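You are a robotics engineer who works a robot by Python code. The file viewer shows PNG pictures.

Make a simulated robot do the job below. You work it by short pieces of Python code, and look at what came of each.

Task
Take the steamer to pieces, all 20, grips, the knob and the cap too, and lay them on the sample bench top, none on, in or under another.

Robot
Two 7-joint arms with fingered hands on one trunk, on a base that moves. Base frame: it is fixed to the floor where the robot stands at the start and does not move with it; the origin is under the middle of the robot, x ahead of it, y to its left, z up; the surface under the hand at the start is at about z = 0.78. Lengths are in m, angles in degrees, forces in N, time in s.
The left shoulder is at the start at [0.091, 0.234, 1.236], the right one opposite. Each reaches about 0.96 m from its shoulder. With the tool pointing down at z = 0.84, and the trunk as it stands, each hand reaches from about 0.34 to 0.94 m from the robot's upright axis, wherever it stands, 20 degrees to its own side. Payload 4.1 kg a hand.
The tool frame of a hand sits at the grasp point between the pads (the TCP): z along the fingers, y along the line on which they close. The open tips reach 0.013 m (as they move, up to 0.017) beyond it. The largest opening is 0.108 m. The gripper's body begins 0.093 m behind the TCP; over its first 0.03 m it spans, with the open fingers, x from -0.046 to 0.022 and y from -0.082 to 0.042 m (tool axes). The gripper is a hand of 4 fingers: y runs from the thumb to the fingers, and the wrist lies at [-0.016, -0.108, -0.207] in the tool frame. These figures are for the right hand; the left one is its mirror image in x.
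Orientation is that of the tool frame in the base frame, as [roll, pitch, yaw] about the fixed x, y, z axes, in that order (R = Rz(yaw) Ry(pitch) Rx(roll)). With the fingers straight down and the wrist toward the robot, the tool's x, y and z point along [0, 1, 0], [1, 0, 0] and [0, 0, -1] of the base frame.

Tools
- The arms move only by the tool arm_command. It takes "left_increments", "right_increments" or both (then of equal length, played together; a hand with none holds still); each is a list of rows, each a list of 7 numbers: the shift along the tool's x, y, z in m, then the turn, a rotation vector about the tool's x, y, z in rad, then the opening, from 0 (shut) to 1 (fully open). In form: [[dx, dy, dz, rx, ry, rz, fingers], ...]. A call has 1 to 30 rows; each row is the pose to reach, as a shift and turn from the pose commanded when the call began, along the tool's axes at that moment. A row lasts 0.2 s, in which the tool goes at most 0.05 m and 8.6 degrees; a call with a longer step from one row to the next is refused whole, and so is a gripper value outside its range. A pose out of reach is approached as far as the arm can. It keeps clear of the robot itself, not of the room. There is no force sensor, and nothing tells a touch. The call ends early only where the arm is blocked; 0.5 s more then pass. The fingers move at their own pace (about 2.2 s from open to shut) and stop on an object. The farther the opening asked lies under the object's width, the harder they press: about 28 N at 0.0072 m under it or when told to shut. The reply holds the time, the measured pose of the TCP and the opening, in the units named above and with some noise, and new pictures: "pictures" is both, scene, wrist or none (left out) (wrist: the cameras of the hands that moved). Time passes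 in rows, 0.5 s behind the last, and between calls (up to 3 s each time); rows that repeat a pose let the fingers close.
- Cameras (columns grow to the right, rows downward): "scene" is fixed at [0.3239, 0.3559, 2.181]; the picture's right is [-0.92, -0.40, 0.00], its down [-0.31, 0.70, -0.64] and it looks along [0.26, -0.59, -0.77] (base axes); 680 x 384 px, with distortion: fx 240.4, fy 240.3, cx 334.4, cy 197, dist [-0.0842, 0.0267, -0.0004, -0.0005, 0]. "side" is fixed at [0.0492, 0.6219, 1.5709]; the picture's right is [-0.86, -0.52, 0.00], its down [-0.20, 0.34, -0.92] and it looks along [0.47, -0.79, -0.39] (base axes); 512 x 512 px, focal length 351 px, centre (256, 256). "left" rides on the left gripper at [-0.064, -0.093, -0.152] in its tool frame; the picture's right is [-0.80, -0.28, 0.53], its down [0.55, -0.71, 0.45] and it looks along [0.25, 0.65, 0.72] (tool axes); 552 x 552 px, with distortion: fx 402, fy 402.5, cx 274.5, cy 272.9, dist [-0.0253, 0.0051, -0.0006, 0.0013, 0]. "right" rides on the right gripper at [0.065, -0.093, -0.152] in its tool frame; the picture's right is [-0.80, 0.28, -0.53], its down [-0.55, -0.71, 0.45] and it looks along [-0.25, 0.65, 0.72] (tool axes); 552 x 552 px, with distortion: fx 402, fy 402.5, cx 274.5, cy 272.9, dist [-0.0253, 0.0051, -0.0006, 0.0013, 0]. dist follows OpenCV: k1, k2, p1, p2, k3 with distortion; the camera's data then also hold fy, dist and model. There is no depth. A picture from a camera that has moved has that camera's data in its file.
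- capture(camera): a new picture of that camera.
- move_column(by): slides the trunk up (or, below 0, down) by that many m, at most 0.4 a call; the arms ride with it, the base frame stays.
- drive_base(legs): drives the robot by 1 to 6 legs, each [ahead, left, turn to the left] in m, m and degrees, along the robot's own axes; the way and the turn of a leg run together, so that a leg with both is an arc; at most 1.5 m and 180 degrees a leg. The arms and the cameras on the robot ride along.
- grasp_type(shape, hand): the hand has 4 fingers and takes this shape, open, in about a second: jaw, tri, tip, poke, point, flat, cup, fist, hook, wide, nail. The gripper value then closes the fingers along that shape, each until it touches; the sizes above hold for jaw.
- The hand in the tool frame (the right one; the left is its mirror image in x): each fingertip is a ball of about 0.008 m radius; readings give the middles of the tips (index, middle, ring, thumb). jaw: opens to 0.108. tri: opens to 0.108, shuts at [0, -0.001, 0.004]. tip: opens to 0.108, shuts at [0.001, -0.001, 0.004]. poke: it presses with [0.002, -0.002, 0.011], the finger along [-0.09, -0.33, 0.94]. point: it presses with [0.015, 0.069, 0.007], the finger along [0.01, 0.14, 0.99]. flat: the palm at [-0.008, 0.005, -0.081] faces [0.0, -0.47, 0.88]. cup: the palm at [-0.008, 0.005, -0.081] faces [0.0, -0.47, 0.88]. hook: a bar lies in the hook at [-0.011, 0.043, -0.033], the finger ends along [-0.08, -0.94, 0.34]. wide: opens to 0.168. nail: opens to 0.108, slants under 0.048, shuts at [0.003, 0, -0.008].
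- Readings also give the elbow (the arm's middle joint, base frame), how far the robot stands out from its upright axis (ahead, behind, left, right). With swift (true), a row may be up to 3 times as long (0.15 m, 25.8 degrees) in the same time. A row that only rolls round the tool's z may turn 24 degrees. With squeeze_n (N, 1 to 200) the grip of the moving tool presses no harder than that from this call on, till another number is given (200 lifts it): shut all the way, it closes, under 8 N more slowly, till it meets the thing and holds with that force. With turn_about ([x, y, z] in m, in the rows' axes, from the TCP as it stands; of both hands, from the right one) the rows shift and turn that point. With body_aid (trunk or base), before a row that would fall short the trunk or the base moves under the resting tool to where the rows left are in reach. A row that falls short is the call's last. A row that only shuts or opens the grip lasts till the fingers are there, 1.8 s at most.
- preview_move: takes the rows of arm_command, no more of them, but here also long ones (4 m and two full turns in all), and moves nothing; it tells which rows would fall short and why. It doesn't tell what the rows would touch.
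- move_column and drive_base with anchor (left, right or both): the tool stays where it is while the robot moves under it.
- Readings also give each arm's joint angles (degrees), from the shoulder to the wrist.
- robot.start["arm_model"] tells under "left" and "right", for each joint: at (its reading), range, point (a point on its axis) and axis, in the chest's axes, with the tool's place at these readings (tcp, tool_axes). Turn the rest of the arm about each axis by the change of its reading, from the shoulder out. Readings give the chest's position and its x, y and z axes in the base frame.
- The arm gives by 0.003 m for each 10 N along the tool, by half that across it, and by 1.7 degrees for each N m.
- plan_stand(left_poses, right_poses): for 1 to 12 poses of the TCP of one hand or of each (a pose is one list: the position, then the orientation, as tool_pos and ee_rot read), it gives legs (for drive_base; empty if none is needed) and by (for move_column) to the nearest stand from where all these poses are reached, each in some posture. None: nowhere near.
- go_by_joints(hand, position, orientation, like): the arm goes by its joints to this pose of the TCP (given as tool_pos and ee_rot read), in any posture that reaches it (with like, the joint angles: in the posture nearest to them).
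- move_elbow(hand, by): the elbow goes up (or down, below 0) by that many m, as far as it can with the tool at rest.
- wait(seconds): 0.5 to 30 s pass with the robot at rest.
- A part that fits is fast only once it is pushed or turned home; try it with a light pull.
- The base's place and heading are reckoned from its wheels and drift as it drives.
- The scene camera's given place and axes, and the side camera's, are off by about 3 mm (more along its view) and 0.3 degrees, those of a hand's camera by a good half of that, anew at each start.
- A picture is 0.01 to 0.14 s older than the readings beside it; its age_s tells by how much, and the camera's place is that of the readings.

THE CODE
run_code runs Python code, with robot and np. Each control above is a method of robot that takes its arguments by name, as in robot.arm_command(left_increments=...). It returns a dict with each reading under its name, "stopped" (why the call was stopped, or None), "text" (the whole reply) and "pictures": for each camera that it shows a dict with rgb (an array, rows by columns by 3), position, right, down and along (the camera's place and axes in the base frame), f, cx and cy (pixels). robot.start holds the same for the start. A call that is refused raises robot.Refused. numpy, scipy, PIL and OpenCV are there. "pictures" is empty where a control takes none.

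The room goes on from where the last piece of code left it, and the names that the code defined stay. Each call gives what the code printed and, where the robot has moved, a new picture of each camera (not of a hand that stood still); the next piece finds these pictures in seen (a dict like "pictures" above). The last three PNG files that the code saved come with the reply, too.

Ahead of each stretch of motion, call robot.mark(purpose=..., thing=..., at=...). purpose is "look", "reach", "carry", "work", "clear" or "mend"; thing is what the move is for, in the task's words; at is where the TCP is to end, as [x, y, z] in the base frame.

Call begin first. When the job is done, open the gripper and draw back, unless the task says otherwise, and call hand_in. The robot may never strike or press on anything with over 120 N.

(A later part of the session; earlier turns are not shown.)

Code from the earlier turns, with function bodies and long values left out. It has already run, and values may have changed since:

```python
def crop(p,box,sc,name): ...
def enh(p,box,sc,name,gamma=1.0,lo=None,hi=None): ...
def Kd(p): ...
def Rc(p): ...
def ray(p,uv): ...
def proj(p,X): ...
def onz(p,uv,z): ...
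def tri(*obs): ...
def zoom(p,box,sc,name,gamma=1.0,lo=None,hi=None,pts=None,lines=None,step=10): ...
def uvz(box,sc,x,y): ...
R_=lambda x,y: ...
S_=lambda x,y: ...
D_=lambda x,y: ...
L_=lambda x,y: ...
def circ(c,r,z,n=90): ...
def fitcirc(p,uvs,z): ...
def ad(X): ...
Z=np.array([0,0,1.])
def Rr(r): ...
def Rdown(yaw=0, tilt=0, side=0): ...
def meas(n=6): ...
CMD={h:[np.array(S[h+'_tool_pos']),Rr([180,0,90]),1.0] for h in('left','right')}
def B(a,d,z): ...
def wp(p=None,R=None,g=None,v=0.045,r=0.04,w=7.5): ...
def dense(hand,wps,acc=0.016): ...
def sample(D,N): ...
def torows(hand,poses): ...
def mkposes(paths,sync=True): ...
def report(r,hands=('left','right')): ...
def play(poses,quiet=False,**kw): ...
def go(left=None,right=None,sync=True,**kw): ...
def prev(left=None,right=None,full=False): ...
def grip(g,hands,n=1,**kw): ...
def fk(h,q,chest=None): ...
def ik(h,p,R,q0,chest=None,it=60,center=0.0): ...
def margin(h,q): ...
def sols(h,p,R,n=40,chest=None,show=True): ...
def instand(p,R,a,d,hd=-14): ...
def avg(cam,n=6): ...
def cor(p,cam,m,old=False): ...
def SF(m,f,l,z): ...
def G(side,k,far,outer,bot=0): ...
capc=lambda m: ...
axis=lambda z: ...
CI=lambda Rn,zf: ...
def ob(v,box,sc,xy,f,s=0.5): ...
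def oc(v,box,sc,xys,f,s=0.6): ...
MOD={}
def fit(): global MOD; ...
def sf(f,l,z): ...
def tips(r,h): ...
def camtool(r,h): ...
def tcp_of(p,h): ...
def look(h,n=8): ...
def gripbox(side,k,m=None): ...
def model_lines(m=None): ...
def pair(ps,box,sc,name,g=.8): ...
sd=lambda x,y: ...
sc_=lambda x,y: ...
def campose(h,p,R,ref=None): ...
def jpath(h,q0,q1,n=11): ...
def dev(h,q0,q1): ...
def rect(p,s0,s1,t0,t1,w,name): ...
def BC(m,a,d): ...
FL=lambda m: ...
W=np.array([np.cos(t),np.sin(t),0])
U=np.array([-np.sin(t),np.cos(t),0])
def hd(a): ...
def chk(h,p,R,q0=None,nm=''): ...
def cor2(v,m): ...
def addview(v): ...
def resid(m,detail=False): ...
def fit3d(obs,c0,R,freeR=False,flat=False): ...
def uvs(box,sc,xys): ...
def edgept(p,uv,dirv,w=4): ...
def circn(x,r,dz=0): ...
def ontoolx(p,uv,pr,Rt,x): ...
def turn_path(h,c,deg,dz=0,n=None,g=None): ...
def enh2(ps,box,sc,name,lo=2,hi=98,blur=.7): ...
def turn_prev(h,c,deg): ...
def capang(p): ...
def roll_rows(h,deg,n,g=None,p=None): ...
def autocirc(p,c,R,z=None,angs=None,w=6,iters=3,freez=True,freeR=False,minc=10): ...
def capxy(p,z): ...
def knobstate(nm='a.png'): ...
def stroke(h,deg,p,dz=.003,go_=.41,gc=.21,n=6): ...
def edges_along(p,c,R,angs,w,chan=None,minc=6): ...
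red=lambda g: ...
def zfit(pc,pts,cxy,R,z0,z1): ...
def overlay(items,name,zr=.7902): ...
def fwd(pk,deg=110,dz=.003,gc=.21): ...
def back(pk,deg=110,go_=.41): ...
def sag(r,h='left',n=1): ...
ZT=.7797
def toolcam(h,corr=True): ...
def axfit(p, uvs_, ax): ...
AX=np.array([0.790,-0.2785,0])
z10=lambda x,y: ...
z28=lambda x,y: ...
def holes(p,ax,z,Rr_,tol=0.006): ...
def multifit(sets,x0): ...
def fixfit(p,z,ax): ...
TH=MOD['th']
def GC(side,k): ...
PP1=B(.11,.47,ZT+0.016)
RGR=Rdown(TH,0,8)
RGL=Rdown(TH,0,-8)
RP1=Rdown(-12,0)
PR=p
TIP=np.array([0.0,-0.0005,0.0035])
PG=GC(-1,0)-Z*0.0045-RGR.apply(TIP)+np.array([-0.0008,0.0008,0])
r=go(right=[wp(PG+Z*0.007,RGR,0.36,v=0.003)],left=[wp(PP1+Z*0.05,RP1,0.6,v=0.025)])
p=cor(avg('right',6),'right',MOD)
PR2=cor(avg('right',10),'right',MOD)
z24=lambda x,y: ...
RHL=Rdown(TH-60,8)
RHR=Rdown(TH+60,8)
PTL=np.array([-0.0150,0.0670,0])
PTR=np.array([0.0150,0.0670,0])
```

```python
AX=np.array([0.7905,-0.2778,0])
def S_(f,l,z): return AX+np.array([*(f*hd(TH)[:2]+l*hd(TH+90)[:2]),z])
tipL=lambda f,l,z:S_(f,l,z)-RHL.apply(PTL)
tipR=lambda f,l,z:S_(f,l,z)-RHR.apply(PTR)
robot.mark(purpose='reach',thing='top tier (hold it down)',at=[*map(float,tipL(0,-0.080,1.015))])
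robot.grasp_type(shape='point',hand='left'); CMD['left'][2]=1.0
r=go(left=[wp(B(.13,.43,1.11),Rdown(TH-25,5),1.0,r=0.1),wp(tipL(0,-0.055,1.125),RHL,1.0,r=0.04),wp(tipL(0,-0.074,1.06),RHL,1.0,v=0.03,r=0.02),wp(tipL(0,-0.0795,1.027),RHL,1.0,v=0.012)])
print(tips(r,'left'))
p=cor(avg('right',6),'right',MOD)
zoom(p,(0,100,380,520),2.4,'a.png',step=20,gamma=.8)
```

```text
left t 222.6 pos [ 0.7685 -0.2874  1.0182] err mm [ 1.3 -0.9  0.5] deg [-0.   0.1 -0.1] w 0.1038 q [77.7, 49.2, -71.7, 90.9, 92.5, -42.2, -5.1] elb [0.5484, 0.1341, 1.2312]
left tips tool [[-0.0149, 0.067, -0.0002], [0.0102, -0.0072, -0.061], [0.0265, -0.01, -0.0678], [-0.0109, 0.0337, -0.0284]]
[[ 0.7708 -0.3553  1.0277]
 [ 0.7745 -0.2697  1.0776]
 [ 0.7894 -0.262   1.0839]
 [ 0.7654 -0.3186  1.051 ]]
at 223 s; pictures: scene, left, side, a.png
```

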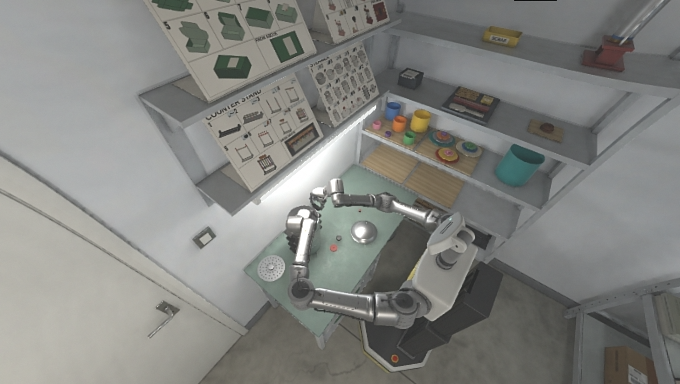

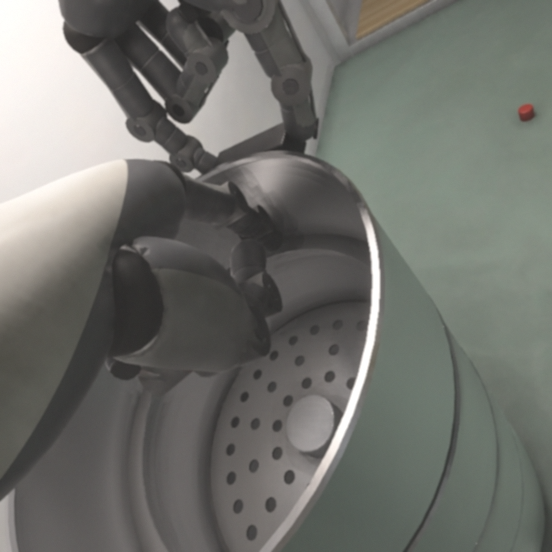

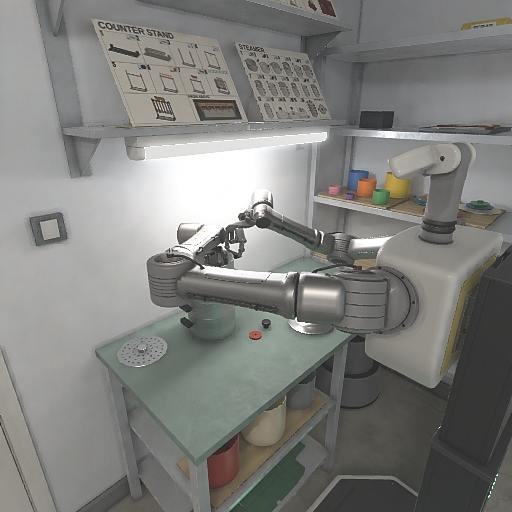

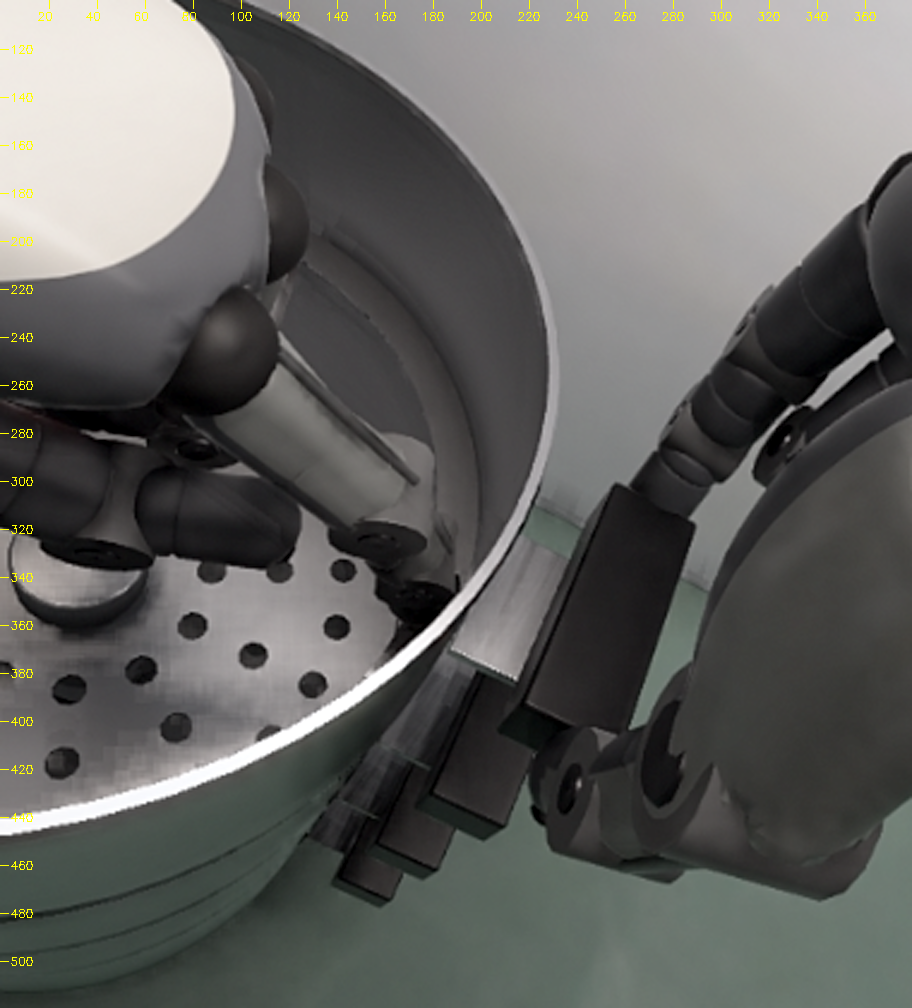

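```python
robot.mark(purpose='work',thing='top right grip',at=[*map(float,PG+Z*0.02)])
r=play({'left':[(tipL(0,-0.0803,z),RHL,1.0) for z in(1.023,1.019,1.015,1.012,1.009)],'right':[(PG+Z*0.007,RGR,0.36)]*5},squeeze_n=22)
print(tips(r,'left'),sag(r,'left'));print(tips(r,'right'),sag(r,'right'))
p=cor(avg('right',6),'right',MOD)
zoom(p,(130,250,320,470),4.5,'a.png',step=20,gamma=.7,lines=[circ(AX,0.0886,1.069)])
```

```text
left t 224.1 pos [ 0.7687 -0.2866  1.0039] err mm [1.7 0.7 4.2] deg [-1.1  0.  -0.2] w 0.1038 q [76.0, 49.0, -71.7, 91.1, 91.4, -40.4, -5.4] elb [0.5492, 0.1347, 1.2194]
right t 224.1 pos [ 0.7599 -0.3896  1.061 ] err mm [ 0.5 -2.4 -4. ] deg [-0.   0.3 -0.1] w 0.0435 q [63.7, 20.5, -36.9, 88.5, 32.6, -93.0, 56.8] elb [0.3827, -0.5499, 1.0978]
left tips tool [[-0.0138, 0.0673, 0.0], [0.0102, -0.0072, -0.061], [0.0265, -0.01, -0.0678], [-0.0109, 0.0337, -0.0284]]
[[ 0.772  -0.3544  1.0146]
 [ 0.7747 -0.2677  1.0629]
 [ 0.7895 -0.2599  1.0691]
 [ 0.7655 -0.3172  1.0373]] (np.float64(4.2), np.float64(4.8))
right tips tool [[0.0001, 0.0291, 0.0038], [-0.0087, -0.0022, -0.0634], [-0.0272, -0.0038, -0.0713], [-0.0023, -0.032, 0.0029]]
[[ 0.7881 -0.3967  1.0571]
 [ 0.7535 -0.4058  1.1226]
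 [ 0.7468 -0.4241  1.1279]
 [ 0.7285 -0.3829  1.058 ]] (np.float64(-4.0), np.float64(-3.5))
at 224 s; pictures: scene, right, left, side, a.png
```

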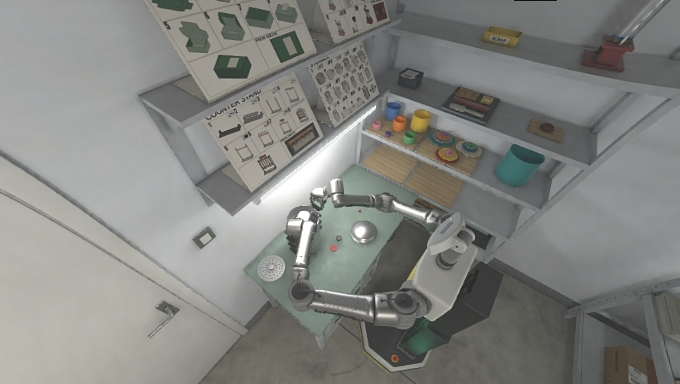

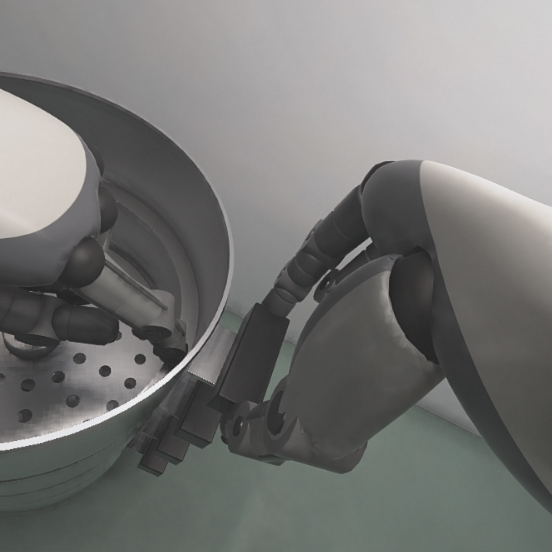

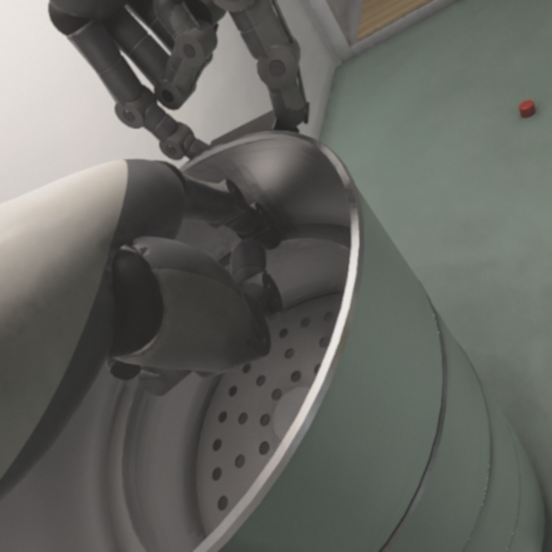

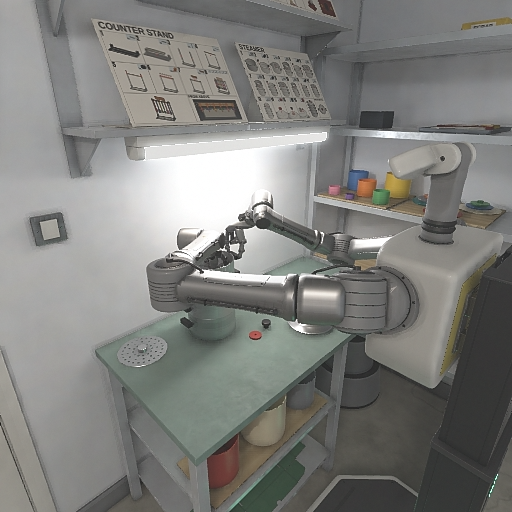

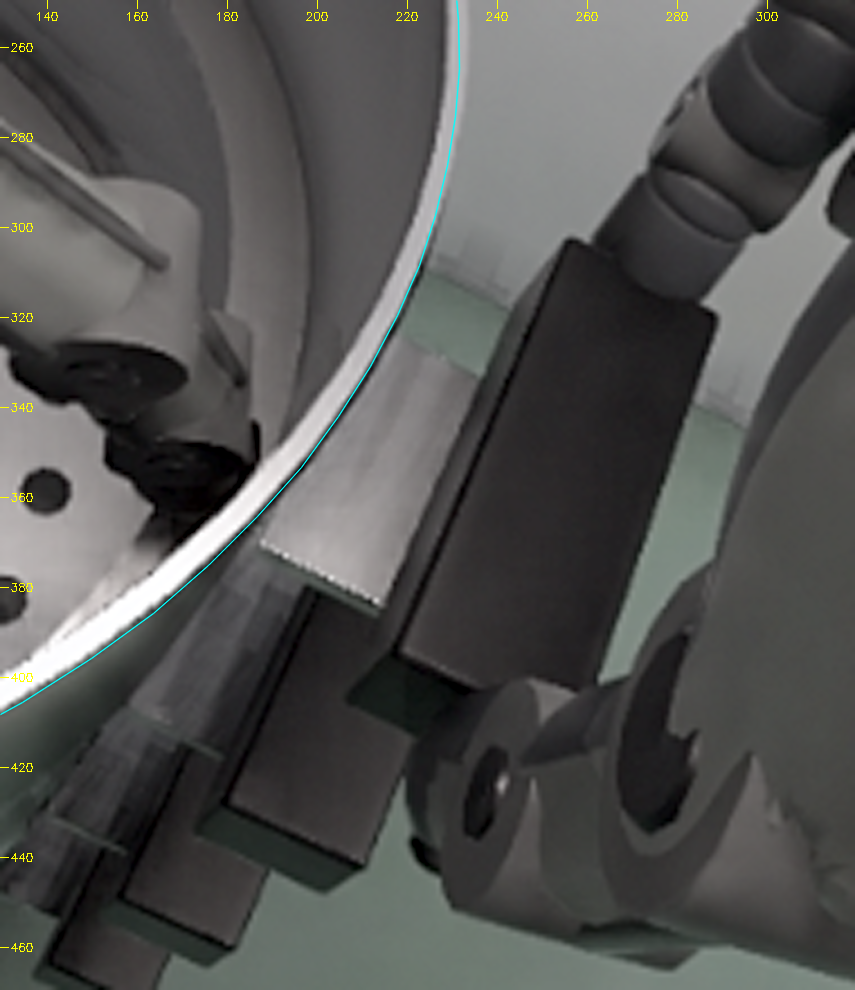

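```python
r=play({'left':[(tipL(0,-0.0803,z),RHL,1.0) for z in(1.006,1.004,1.003,1.003)],'right':[(PG+Z*d,RGR,0.36) for d in(0.007,0.008,0.009,0.010)]},squeeze_n=30)
print(tips(r,'left'),sag(r,'left'));print(tips(r,'right'),sag(r,'right'))
p=cor(avg('right',6),'right',MOD)
zoom(p,(130,250,320,470),4.5,'a.png',step=20,gamma=.7,lines=[circ(AX,0.0886,1.069)])
```

```text
left t 226.2 pos [ 0.7679 -0.2868  1.001 ] err mm [0.9 0.5 7.3] deg [-1.7 -0.2 -0. ] w 0.0 q [75.4, 48.7, -71.5, 90.6, 91.4, -39.8, -6.0] elb [0.5492, 0.1337, 1.218]
right t 226.2 pos [ 0.7599 -0.388   1.0676] err mm [ 0.5 -0.8 -0.4] deg [-0.   0.2  0.2] w 0.0435 q [64.2, 20.6, -36.6, 88.0, 33.1, -92.9, 56.4] elb [0.3847, -0.5503, 1.0954]
left tips tool [[-0.0152, 0.0677, 0.0005], [0.0102, -0.0072, -0.061], [0.0265, -0.01, -0.0678], [-0.0109, 0.0337, -0.0284]]
[[ 0.7702 -0.3553  1.012 ]
 [ 0.7736 -0.2674  1.0599]
 [ 0.7884 -0.2594  1.0661]
 [ 0.7647 -0.317   1.0347]] (np.float64(7.3), np.float64(7.5))
right tips tool [[0.0012, 0.0295, 0.0034], [-0.0087, -0.0022, -0.0634], [-0.0272, -0.0038, -0.0713], [-0.0023, -0.032, 0.0029]]
[[ 0.7888 -0.3941  1.0643]
 [ 0.7535 -0.4042  1.1292]
 [ 0.7469 -0.4225  1.1345]
 [ 0.7285 -0.3815  1.0645]] (np.float64(-0.4), np.float64(0.4))
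at 226 s; pictures: scene, right, left, side, a.png
```

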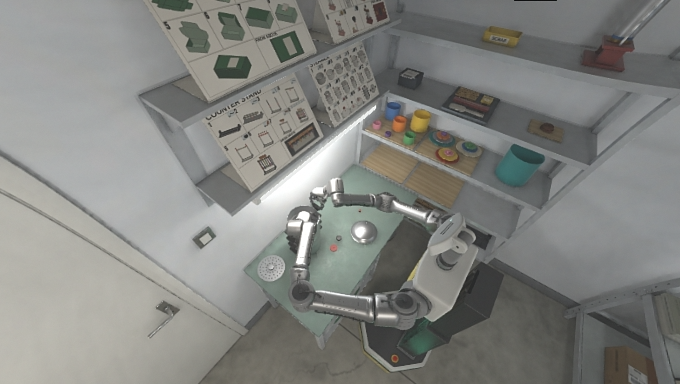

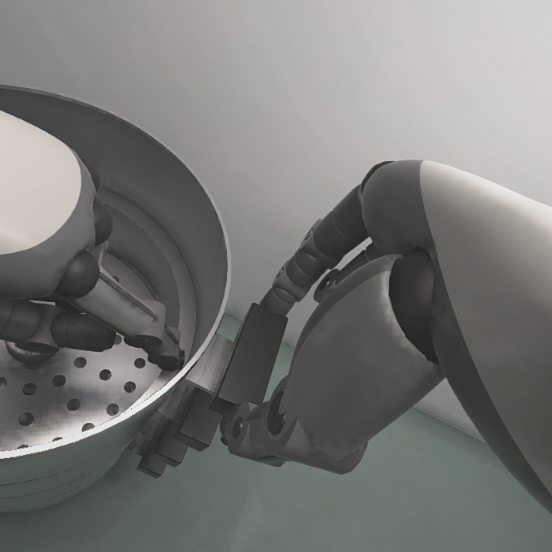

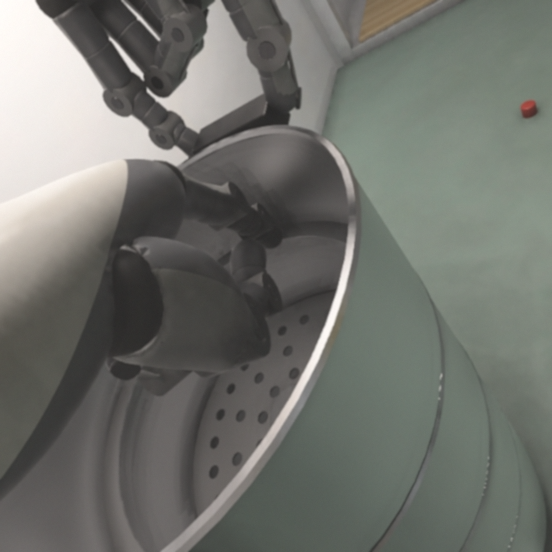

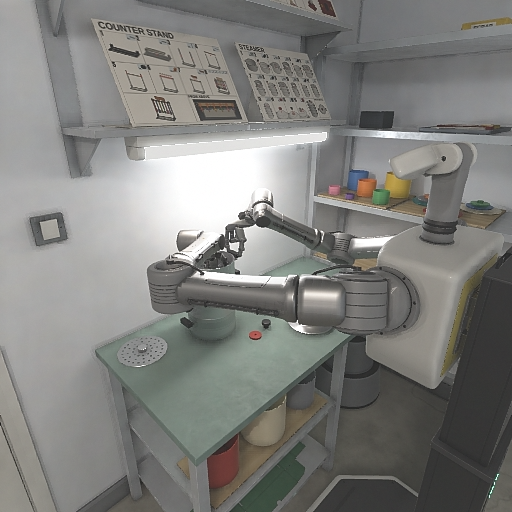

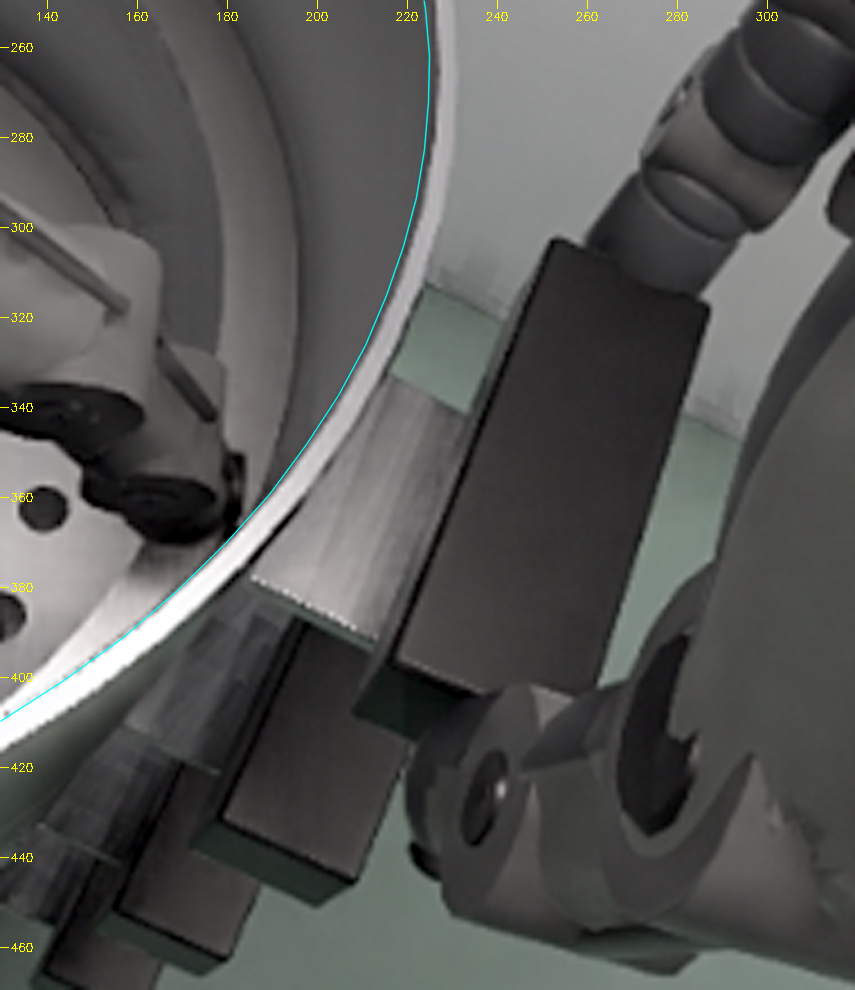

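```python
GR=[B(a,.33,ZT+0.0152) for a in(.735,.69,.645,.60)]; GL=[B(a,.28,ZT+0.0152) for a in(.06,.105,.15,.195)]
RGR2=Rdown(TH+8,0,8); RGL2=Rdown(TH,0,-8)
robot.mark(purpose='carry',thing='top right grip',at=[*map(float,GR[0])])
g1=GC(1,0); PGL=g1-Z*0.0045-RGL.apply(TIP)
r=go(right=[wp(PG+Z*0.04,RGR,0.36,v=0.015,r=0.015),wp(PG+Z*0.03-U*0.12-W*0.03,RGR,0.36,r=0.08),wp(GR[0]+Z*0.07,RGR,0.36,r=0.04),wp(GR[0]+Z*0.012,RGR,0.36,v=0.02,r=0.005),wp(GR[0],RGR,0.36,v=0.005)],
     left=[wp(tipL(0,-0.078,1.03),RHL,1.0,v=0.012,r=0.01),wp(tipL(0,-0.055,1.115),RHL,1.0,v=0.035,r=0.03),wp(PGL+Z*0.055,RGL,1.0)],squeeze_n=15)
print(tips(r,'right'),sag(r,'right'))
```

```text
left t 231.0 pos [ 0.8208 -0.1689  1.1149] err mm [ 0.5 -0.8  1.9] deg [ 0.1  0.2 -0.2] w 0.1037 q [86.5, 60.4, -77.0, 97.9, 69.8, -61.2, 65.5] elb [0.5285, 0.1839, 1.2991]
right t 231.0 pos [ 0.6174 -0.6061  0.7966] err mm [-0.6 -3.1  1.7] deg [0.  0.1 0.2] w 0.045 q [24.9, 36.4, -29.1, 97.3, 27.7, -65.5, 40.5] elb [0.165, -0.6572, 0.9503]
right tips tool [[-0.0014, 0.0277, 0.0042], [-0.0087, -0.0022, -0.0634], [-0.0272, -0.0038, -0.0713], [-0.0031, -0.0336, 0.003]]
[[ 0.6439 -0.6141  0.7922]
 [ 0.6108 -0.6224  0.8582]
 [ 0.6042 -0.6407  0.8634]
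 [ 0.5843 -0.5999  0.7933]] (np.float64(1.7), np.float64(2.6))
at 231 s; pictures: scene, right, left, side
```

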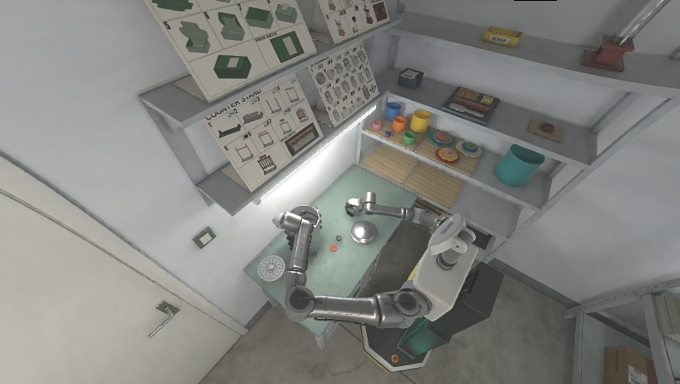

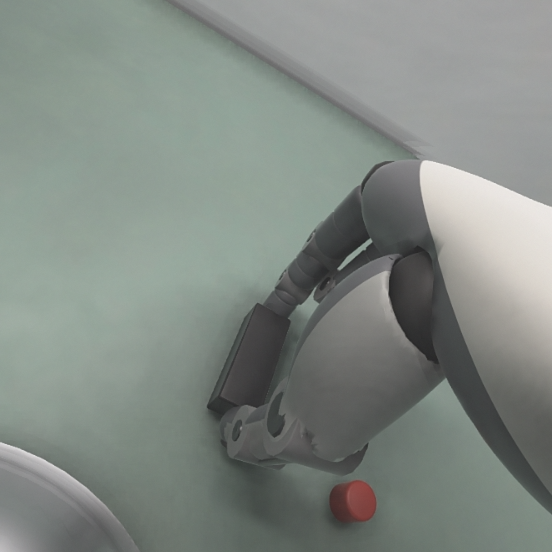

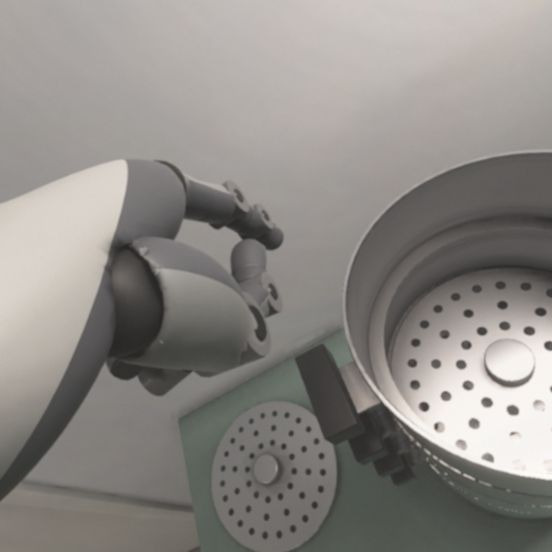

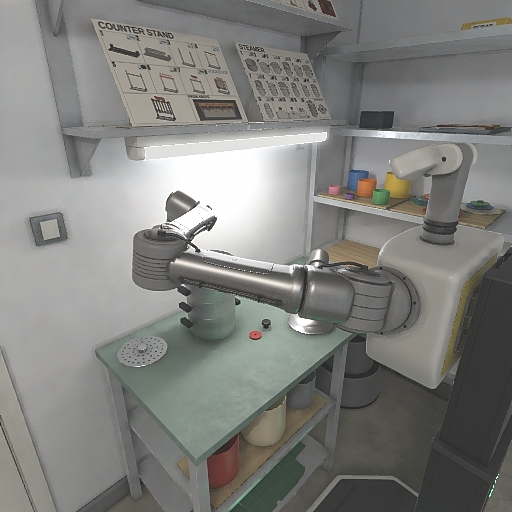

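```python
p=cor(look('left',8),'left',MOD)
zoom(p,(260,290,460,500),4.5,'a.png',step=20,gamma=.7,lines=[circ(AX,0.0886,1.069)]+gripbox(1,0)+gripbox(1,1))
print(fixfit(p,1.0093-0.0646,AX))
```

```text
left tcp [ 0.8207 -0.1699  1.114 ] err mm [ 0.4 -1.8  1. ] deg [ 0.13  0.23 -0.23]
(array([ 0.7899, -0.2796,  0.9977]), 0.1, 20)
at 231 s; pictures: a.png
```

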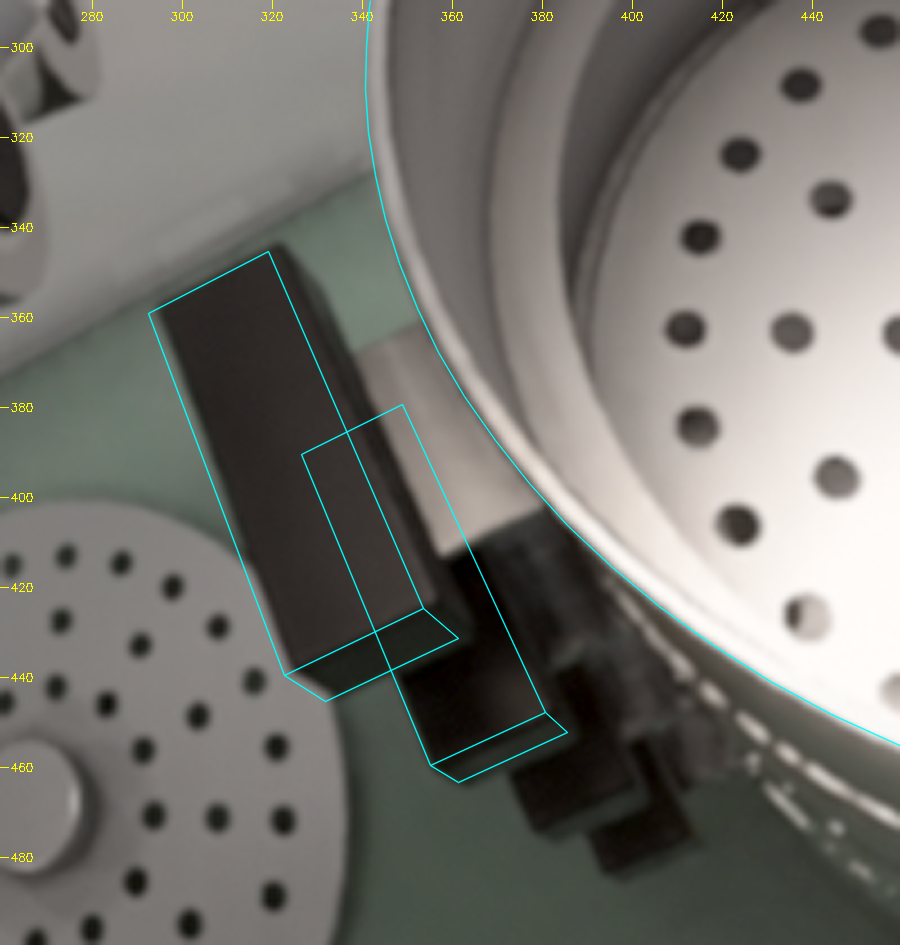

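```python
robot.mark(purpose='clear',thing='top right grip',at=[*map(float,GR[0]+Z*0.08)])
play({'right':[(GR[0]+Z*0.0015,RGR,0.62)]},quiet=True)
go(right=[wp(GR[0]+Z*0.035,RGR,0.66,v=0.025,r=0.02),wp(GR[0]+Z*0.10+U*0.02,Rdown(TH+10,2,6),1.0)],quiet=True)
robot.mark(purpose='reach',thing='top left grip',at=[*map(float,PGL)])
robot.grasp_type(shape='point',hand='right'); CMD['right'][2]=1.0
robot.grasp_type(shape='tip',hand='left'); CMD['left'][2]=1.0
r=go(right=[wp(B(.62,.37,1.11),Rdown(TH+40,6),1.0,r=0.1),wp(tipR(0,0.055,1.125),RHR,1.0,r=0.04),wp(tipR(0,0.074,1.06),RHR,1.0,v=0.03,r=0.02),wp(tipR(0,0.0795,1.022),RHR,1.0,v=0.012)],
     left=[wp(PGL+Z*0.03,RGL,0.70,v=0.015,r=0.01),wp(PGL,RGL,0.66,v=0.01)],sync=False)
print(tips(r,'right'),tips(r,'left'))
p=cor(avg('left',6),'left',MOD)
zoom(p,(172,100,552,520),2.4,'a.png',step=20,gamma=.8)
```

```text
left t 241.3 pos [ 0.8207 -0.1687  1.059 ] err mm [ 0.4 -0.6  1. ] deg [ 0.1  0.2 -0.2] w 0.0738 q [81.3, 59.4, -78.6, 98.8, 63.4, -57.5, 68.8] elb [0.5316, 0.188, 1.2762]
right t 241.3 pos [ 0.7752 -0.2608  1.0133] err mm [ 0.3 -2.3  0.6] deg [-0.1  0.2 -0. ] w 0.0 q [65.8, 16.3, -42.0, 78.6, 59.0, -66.5, -0.2] elb [0.3958, -0.5173, 1.1003]
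right tips tool [[0.0148, 0.0673, -0.0001], [-0.0105, -0.0072, -0.0611], [-0.0268, -0.0105, -0.0676], [0.0116, 0.0341, -0.0281]]
left tips tool [[-0.0004, 0.0434, 0.0041], [0.0093, -0.0042, -0.0513], [0.027, -0.0079, -0.0584], [0.0052, -0.0439, 0.0028]]
[[ 0.8122 -0.2034  1.0226]
 [ 0.7717 -0.2792  1.0728]
 [ 0.7802 -0.2937  1.0788]
 [ 0.7884 -0.2315  1.0458]] [[ 0.8622 -0.1812  1.0548]
 [ 0.8212 -0.152   1.1085]
 [ 0.8226 -0.1331  1.1132]
 [ 0.7797 -0.1524  1.0557]]
at 241 s; pictures: scene, right, left, side, a.png
```

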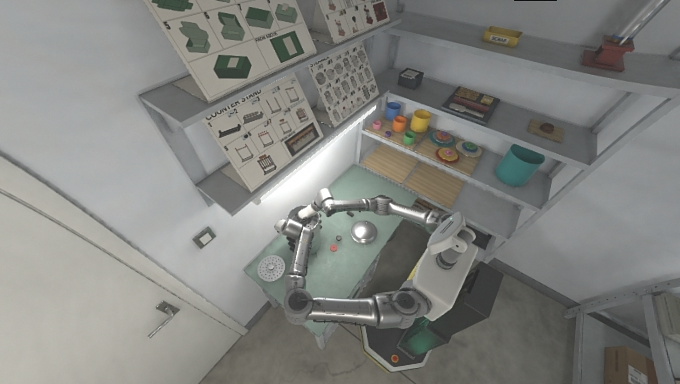

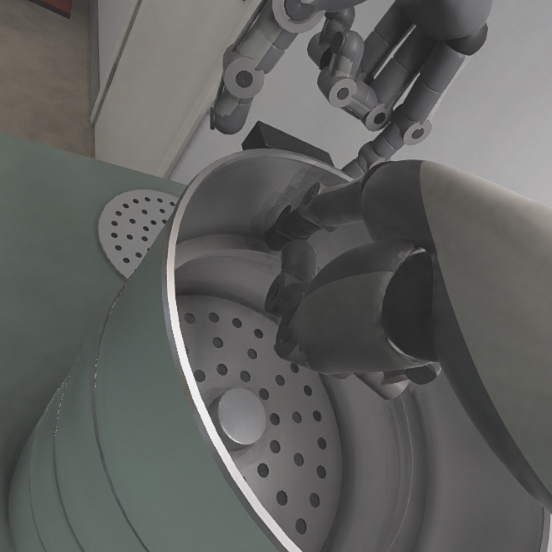

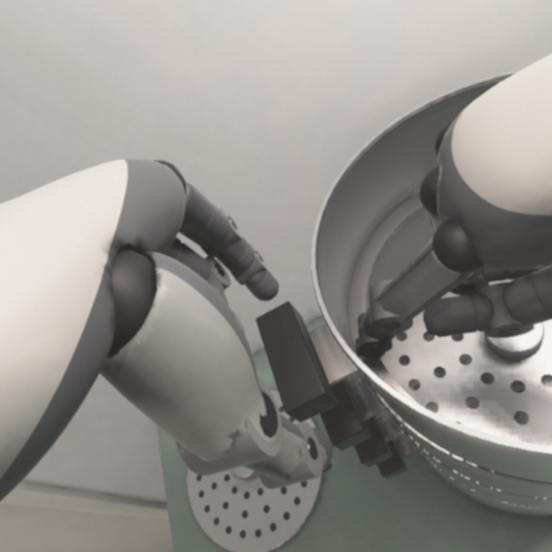

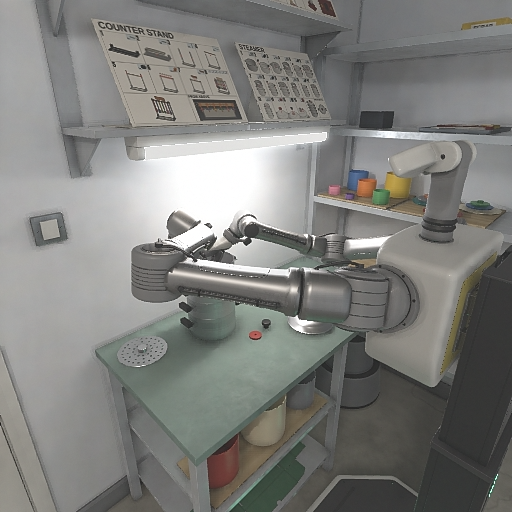

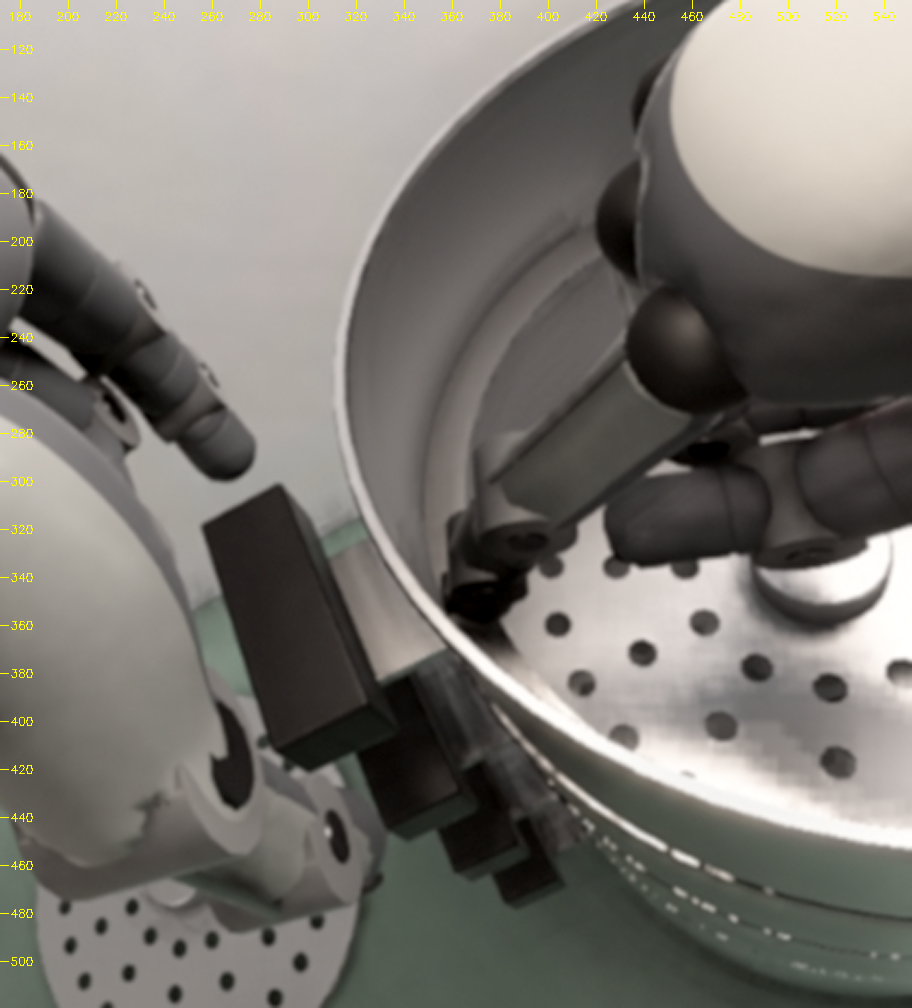

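```python
LV=hd(TH+90); FV=hd(TH)
PGL=PGL-LV*0.0015-Z*0.001
robot.mark(purpose='work',thing='top left grip',at=[*map(float,PGL+Z*0.02)])
play({'right':[(tipR(0,0.0815,z),RHR,1.0) for z in(1.016,1.011,1.009)],'left':[(PGL,RGL,g) for g in (0.58,0.5,0.42)]},squeeze_n=30,quiet=True)
r=play({'left':[(PGL,RGL,0.36)]})
print(tips(r,'left'),tips(r,'right'))
r=play({'right':[(tipR(0,0.0815,z),RHR,1.0) for z in(1.006,1.004,1.003,1.003,1.003)],'left':[(PGL+Z*d,RGL,0.36) for d in(0.002,0.005,0.008,0.010,0.012)]})
print(tips(r,'left'),sag(r,'left'));print(tips(r,'right'),sag(r,'right'))
p=cor(avg('left',6),'left',MOD)
zoom(p,(230,250,420,470),4.5,'a.png',step=20,gamma=.7,lines=[circ(AX,0.0886,1.069)])
```

```text
left t 243.1 pos [ 0.8204 -0.1693  1.0573] err mm [0.5 0.2 0.3] deg [ 0.1  0.1 -0.2] w 0.0396 q [81.2, 59.2, -78.7, 98.8, 63.1, -57.5, 69.1] elb [0.531, 0.1873, 1.2766]
left tips tool [[0.0013, 0.0288, 0.0041], [0.0103, -0.0038, -0.0577], [0.0274, -0.0076, -0.0661], [0.0018, -0.0305, 0.0033]]
right tips tool [[0.015, 0.0689, -0.0008], [-0.0106, -0.0083, -0.0616], [-0.0268, -0.0105, -0.0676], [0.0116, 0.0341, -0.0281]]
[[ 0.8483 -0.1763  1.053 ]
 [ 0.8217 -0.1508  1.113 ]
 [ 0.8229 -0.1324  1.119 ]
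 [ 0.7914 -0.1599  1.0538]] [[ 0.8129 -0.1998  1.012 ]
 [ 0.7706 -0.2782  1.0608]
 [ 0.7799 -0.2919  1.0663]
 [ 0.7881 -0.2294  1.0339]]
right t 244.6 pos [ 0.7758 -0.2581  1.0007] err mm [ 0.4 -1.6  7. ] deg [ 1.3 -0.8  0.2] w 0.0 q [64.1, 15.8, -42.0, 78.3, 58.5, -64.0, -1.2] elb [0.3901, -0.5223, 1.0884]
left t 244.6 pos [ 0.819  -0.1693  1.0694] err mm [-0.9  0.2  0.4] deg [ 0.1  0.1 -0.2] w 0.0411 q [82.1, 59.4, -78.1, 98.6, 64.4, -58.3, 68.2] elb [0.5318, 0.1876, 1.2776]
left tips tool [[0.0006, 0.028, 0.0049], [0.0098, -0.0022, -0.0633], [0.0267, -0.0044, -0.0709], [0.003, -0.0308, 0.0022]]
[[ 0.846  -0.1769  1.0644]
 [ 0.8219 -0.151   1.1308]
 [ 0.8246 -0.1333  1.136 ]
 [ 0.79   -0.1585  1.0669]] (np.float64(0.4), np.float64(1.2))
right tips tool [[0.015, 0.0689, -0.0008], [-0.0106, -0.0083, -0.0616], [-0.0268, -0.0105, -0.0676], [0.0116, 0.0341, -0.0281]]
[[ 0.8133 -0.1997  1.013 ]
 [ 0.7706 -0.2789  1.06  ]
 [ 0.7798 -0.2926  1.0655]
 [ 0.7883 -0.2296  1.0341]] (np.float64(7.0), np.float64(5.7))
at 245 s; pictures: scene, right, left, side, a.png
```

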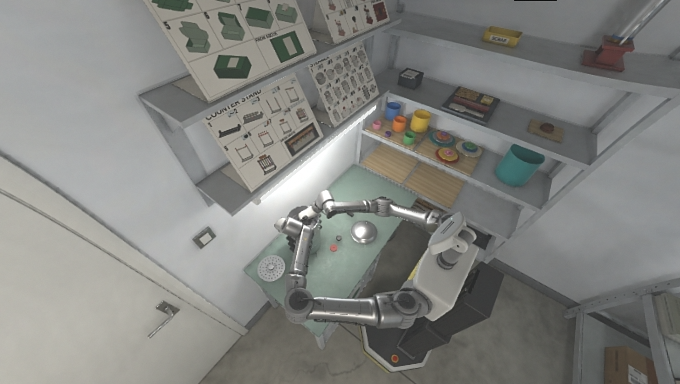

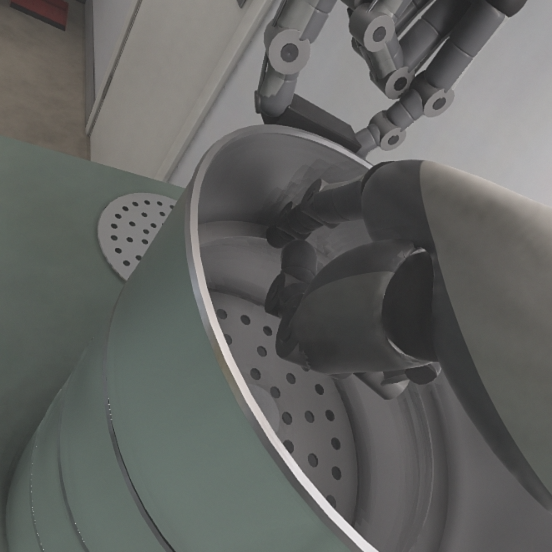

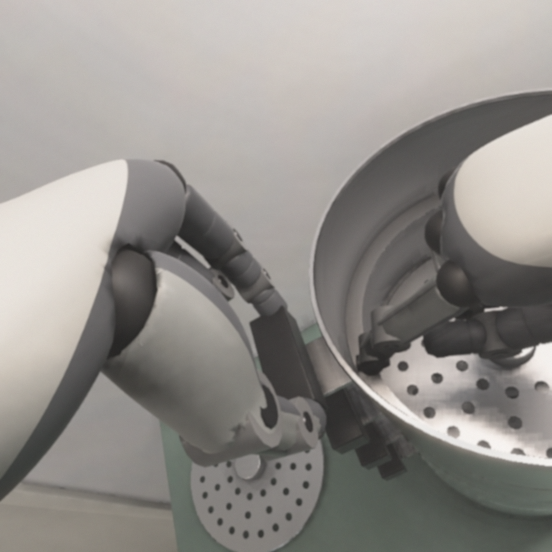

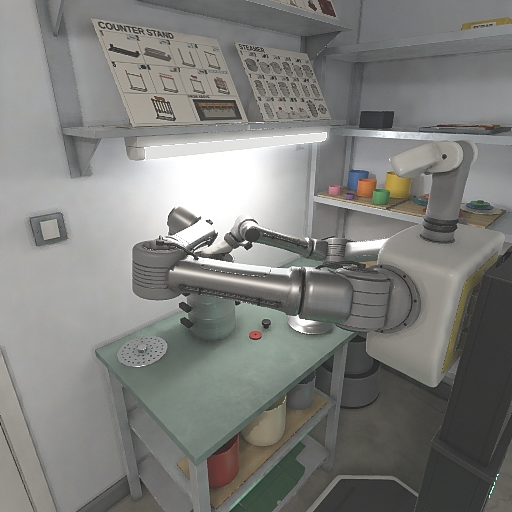

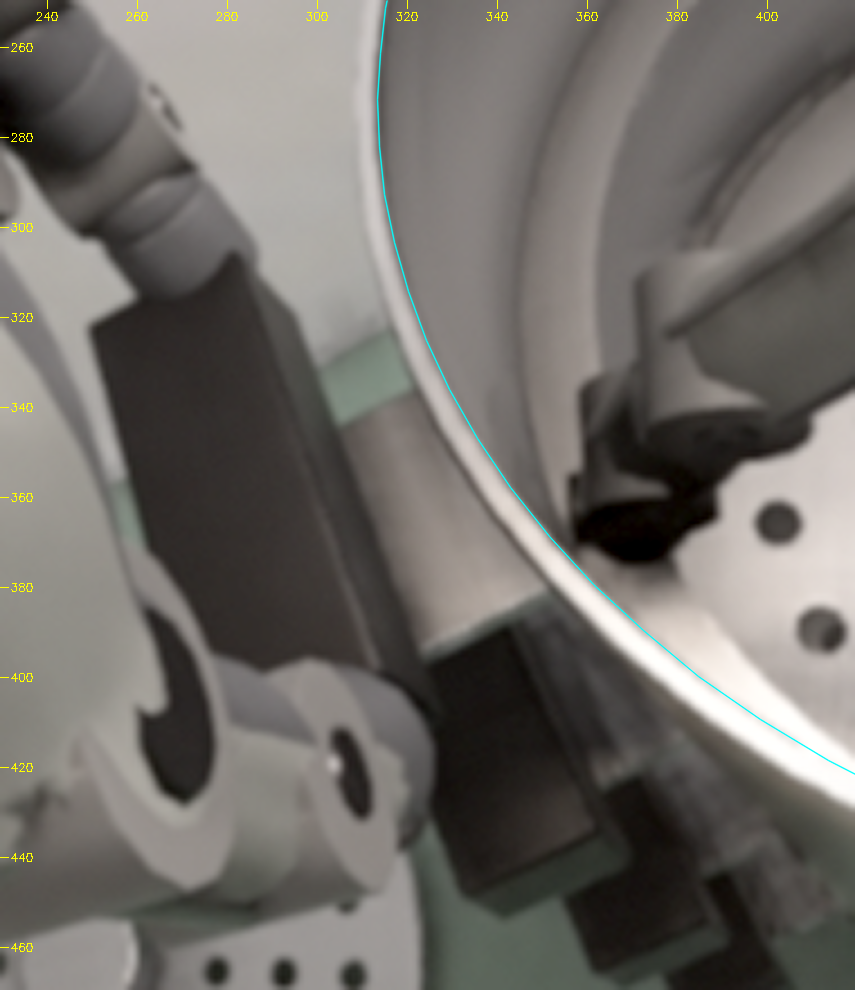

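```python
GL=[B(a,.305,ZT+0.0175) for a in(.195,.15,.105,.06)]; GR=[B(a,.33,ZT+0.0165) for a in(.735,.69,.645,.60)]
def tierpose(h,c,ztop,rot=0,off=25,lean=12,depth=0.013):
    s=1 if h=='left' else -1
    yaw=TH+rot-s*(90-off); R=Rdown(yaw,0,s*lean)
    pt=np.r_[c[:2],ztop-depth]-0.0896*hd(yaw)
    return pt-R.apply([0,-0.0003,0.0035]),R
ZTT=ZT+0.073
for lean in(0,15):
  print('lean',lean)
  for h in('left','right'):
    q=None
    for nm,c,z,rot in(('k0',AX,1.069,0),('k0 up',AX,1.11,0),('k2',AX,0.94,0),('mid',B(.42,.115,0),ZTT,0),('L',B(.15,.115,0),ZTT,0),('L20',B(.15,.115,0),ZTT,20),('R',B(.90,.13,0),ZTT,0),('R-25',B(.90,.13,0),ZTT,-25),('R-40',B(.90,.13,0),ZTT,-40)):
        chk(h,*tierpose(h,c,z,rot,lean=lean),nm=nm)
```

```text
lean 0
k0 left e 0.0 [ 75.  54. -59.  88. 100. -63. -19.] m 52 elb [0.01 0.06 1.24] wr [0.19 0.35 1.27]
k0 up left e 0.0 [ 78.  54. -58.  87. 102. -66. -18.] m 49 elb [0.01 0.06 1.26] wr [0.19 0.35 1.31]
k2 left e 0.0 [ 66.  50. -64.  85.  94. -53. -23.] m 59 elb [0.01 0.06 1.17] wr [0.19 0.35 1.14]
mid left e 0.0 [ 49.  65. -87. 137.  31. -41.  35.] m 7 elb [-0.08 -0.04  1.14] wr [0.23 0.05 1.05]
L left e 0.0 [ 40.  96. -75. 126. 105. -23. -44.] m 18 elb [-0.16 -0.19  1.27] wr [-0.04  0.05  1.05]
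L20 left e 0.0 [ 32.  99. -85. 131.  19. -10.  45.] m 13 elb [-0.16 -0.21  1.27] wr [-0.   -0.01  1.05]
R left e 0.0 [ 75.  -7. -90.  81.  42. -51.  53.] m 16 elb [0.38 0.07 1.1 ] wr [0.71 0.06 1.05]
R-25 left e 0.0 [ 78.  -6. -86.  71.  73. -41.   4.] m 17 elb [0.38 0.08 1.13] wr [0.7  0.15 1.05]
R-40 left e 0.0 [ 78. -12. -76.  54.  92. -50. -34.] m 11 elb [0.41 0.06 1.12] wr [0.71 0.2  1.05]
k0 right e 0.0 [ 74.  33. -52.  84.  80. -69.  -4.] m 46 elb [0.79 0.1  1.19] wr [0.56 0.34 1.27]
k0 up right e 0.0 [ 78.  34. -52.  84.  84. -71.  -3.] m 44 elb [0.79 0.11 1.21] wr [0.56 0.34 1.31]
k2 right e 0.0 [ 63.  27. -52.  81.  71. -63.  -9.] m 50 elb [0.78 0.08 1.1 ] wr [0.56 0.34 1.14]
mid right e 0.0 [ 31.  42. -61. 135.  35. -68.  20.] m 9 elb [ 0.92 -0.08  0.98] wr [0.6  0.04 1.05]
L right e 0.0 [ 54.   8. -79. 107.  29. -69.  43.] m 31 elb [0.67 0.04 1.  ] wr [0.33 0.04 1.05]
L20 right e 0.0 [ 56.  11. -74. 102.  48. -60.  13.] m 34 elb [0.68 0.05 1.02] wr [0.35 0.11 1.05]
R right e 0.0 [ -6.  73.  -2. 103. 104. -66. -61.] m 41 elb [ 1.06 -0.28  1.11] wr [1.08 0.06 1.05]
R-25 right e 0.0 [-23.  78.   1. 119.  86. -42. -26.] m 25 elb [ 1.07 -0.34  1.15] wr [ 1.04 -0.01  1.05]
R-40 right e 0.0 [-29.  73.   2. 127.  61. -41.   3.] m 17 elb [ 1.05 -0.37  1.13] wr [ 1.   -0.04  1.05]
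lean 15
k0 left e 0.0 [ 78.  60. -71. 101.  83. -49.  -9.] m 43 elb [-0.02  0.04  1.26] wr [0.21 0.3  1.26]
k0 up left e 0.0 [ 81.  60. -69. 101.  87. -53. -10.] m 43 elb [-0.02  0.04  1.28] wr [0.21 0.3  1.3 ]
k2 left e 0.0 [ 69.  55. -77.  98.  72. -39.  -7.] m 46 elb [-0.01  0.05  1.2 ] wr [0.21 0.3  1.13]
mid left e 0.0 [ 46.  61. -91. 140.   8. -54.  40.] m 4 elb [-0.07 -0.05  1.11] wr [ 0.26 -0.    1.05]
L left e 0.0 [ 34.  99. -87. 127.  13.  -4.  25.] m 17 elb [-0.16 -0.21  1.27] wr [-0.01 -0.    1.05]
L20 left e 0.0 [ 22.  98. -79. 133. -16. -23.  66.] m 11 elb [-0.16 -0.22  1.26] wr [ 0.04 -0.05  1.05]
R left e 0.0 [ 76. -11. -94.  80.  32. -61.  56.] m 12 elb [0.4  0.05 1.11] wr [0.74 0.01 1.05]
R-25 left e 0.0 [ 76.  -5. -91.  79.  46. -43.  21.] m 18 elb [0.37 0.07 1.11] wr [0.7  0.09 1.05]
R-40 left e 0.0 [ 79.  -5. -89.  72.  69. -36. -11.] m 18 elb [0.37 0.08 1.13] wr [0.7  0.15 1.05]
k0 right e 0.0 [ 73.  35. -56.  95.  63. -67.   3.] m 48 elb [0.81 0.1  1.18] wr [0.54 0.3  1.26]
k0 up right e 0.0 [ 77.  36. -56.  95.  68. -68.   3.] m 47 elb [0.81 0.1  1.21] wr [0.54 0.3  1.3 ]
k2 right e 0.0 [ 60.  29. -56.  91.  51. -61.  -2.] m 52 elb [0.79 0.07 1.08] wr [0.54 0.3  1.13]
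mid right e 0.0 [ 29.  39. -69. 138.  14. -75.  21.] m 6 elb [ 0.9  -0.09  0.96] wr [ 0.58 -0.01  1.05]
L right e 0.0 [ 55.   4. -85. 107.  16. -78.  44.] m 27 elb [0.64 0.04 1.  ] wr [ 0.31 -0.01  1.05]
L20 right e 0.0 [ 54.   9. -79. 106.  28. -65.  17.] m 32 elb [0.68 0.04 1.  ] wr [0.34 0.06 1.05]
R right e 0.0 [-18.  78.  -0. 113.  98. -45. -65.] m 31 elb [ 1.07 -0.32  1.15] wr [1.06 0.01 1.05]
R-25 right e 0.0 [-30.  82.  -6. 126.  50. -28.  -4.] m 18 elb [ 1.07 -0.36  1.18] wr [ 0.99 -0.05  1.05]
R-40 right e 0.0 [-30.  76.  -9. 131.  25. -38.  25.] m 13 elb [ 1.06 -0.37  1.15] wr [ 0.95 -0.07  1.05]
at 245 s; pictures: none, as the robot has not moved
```

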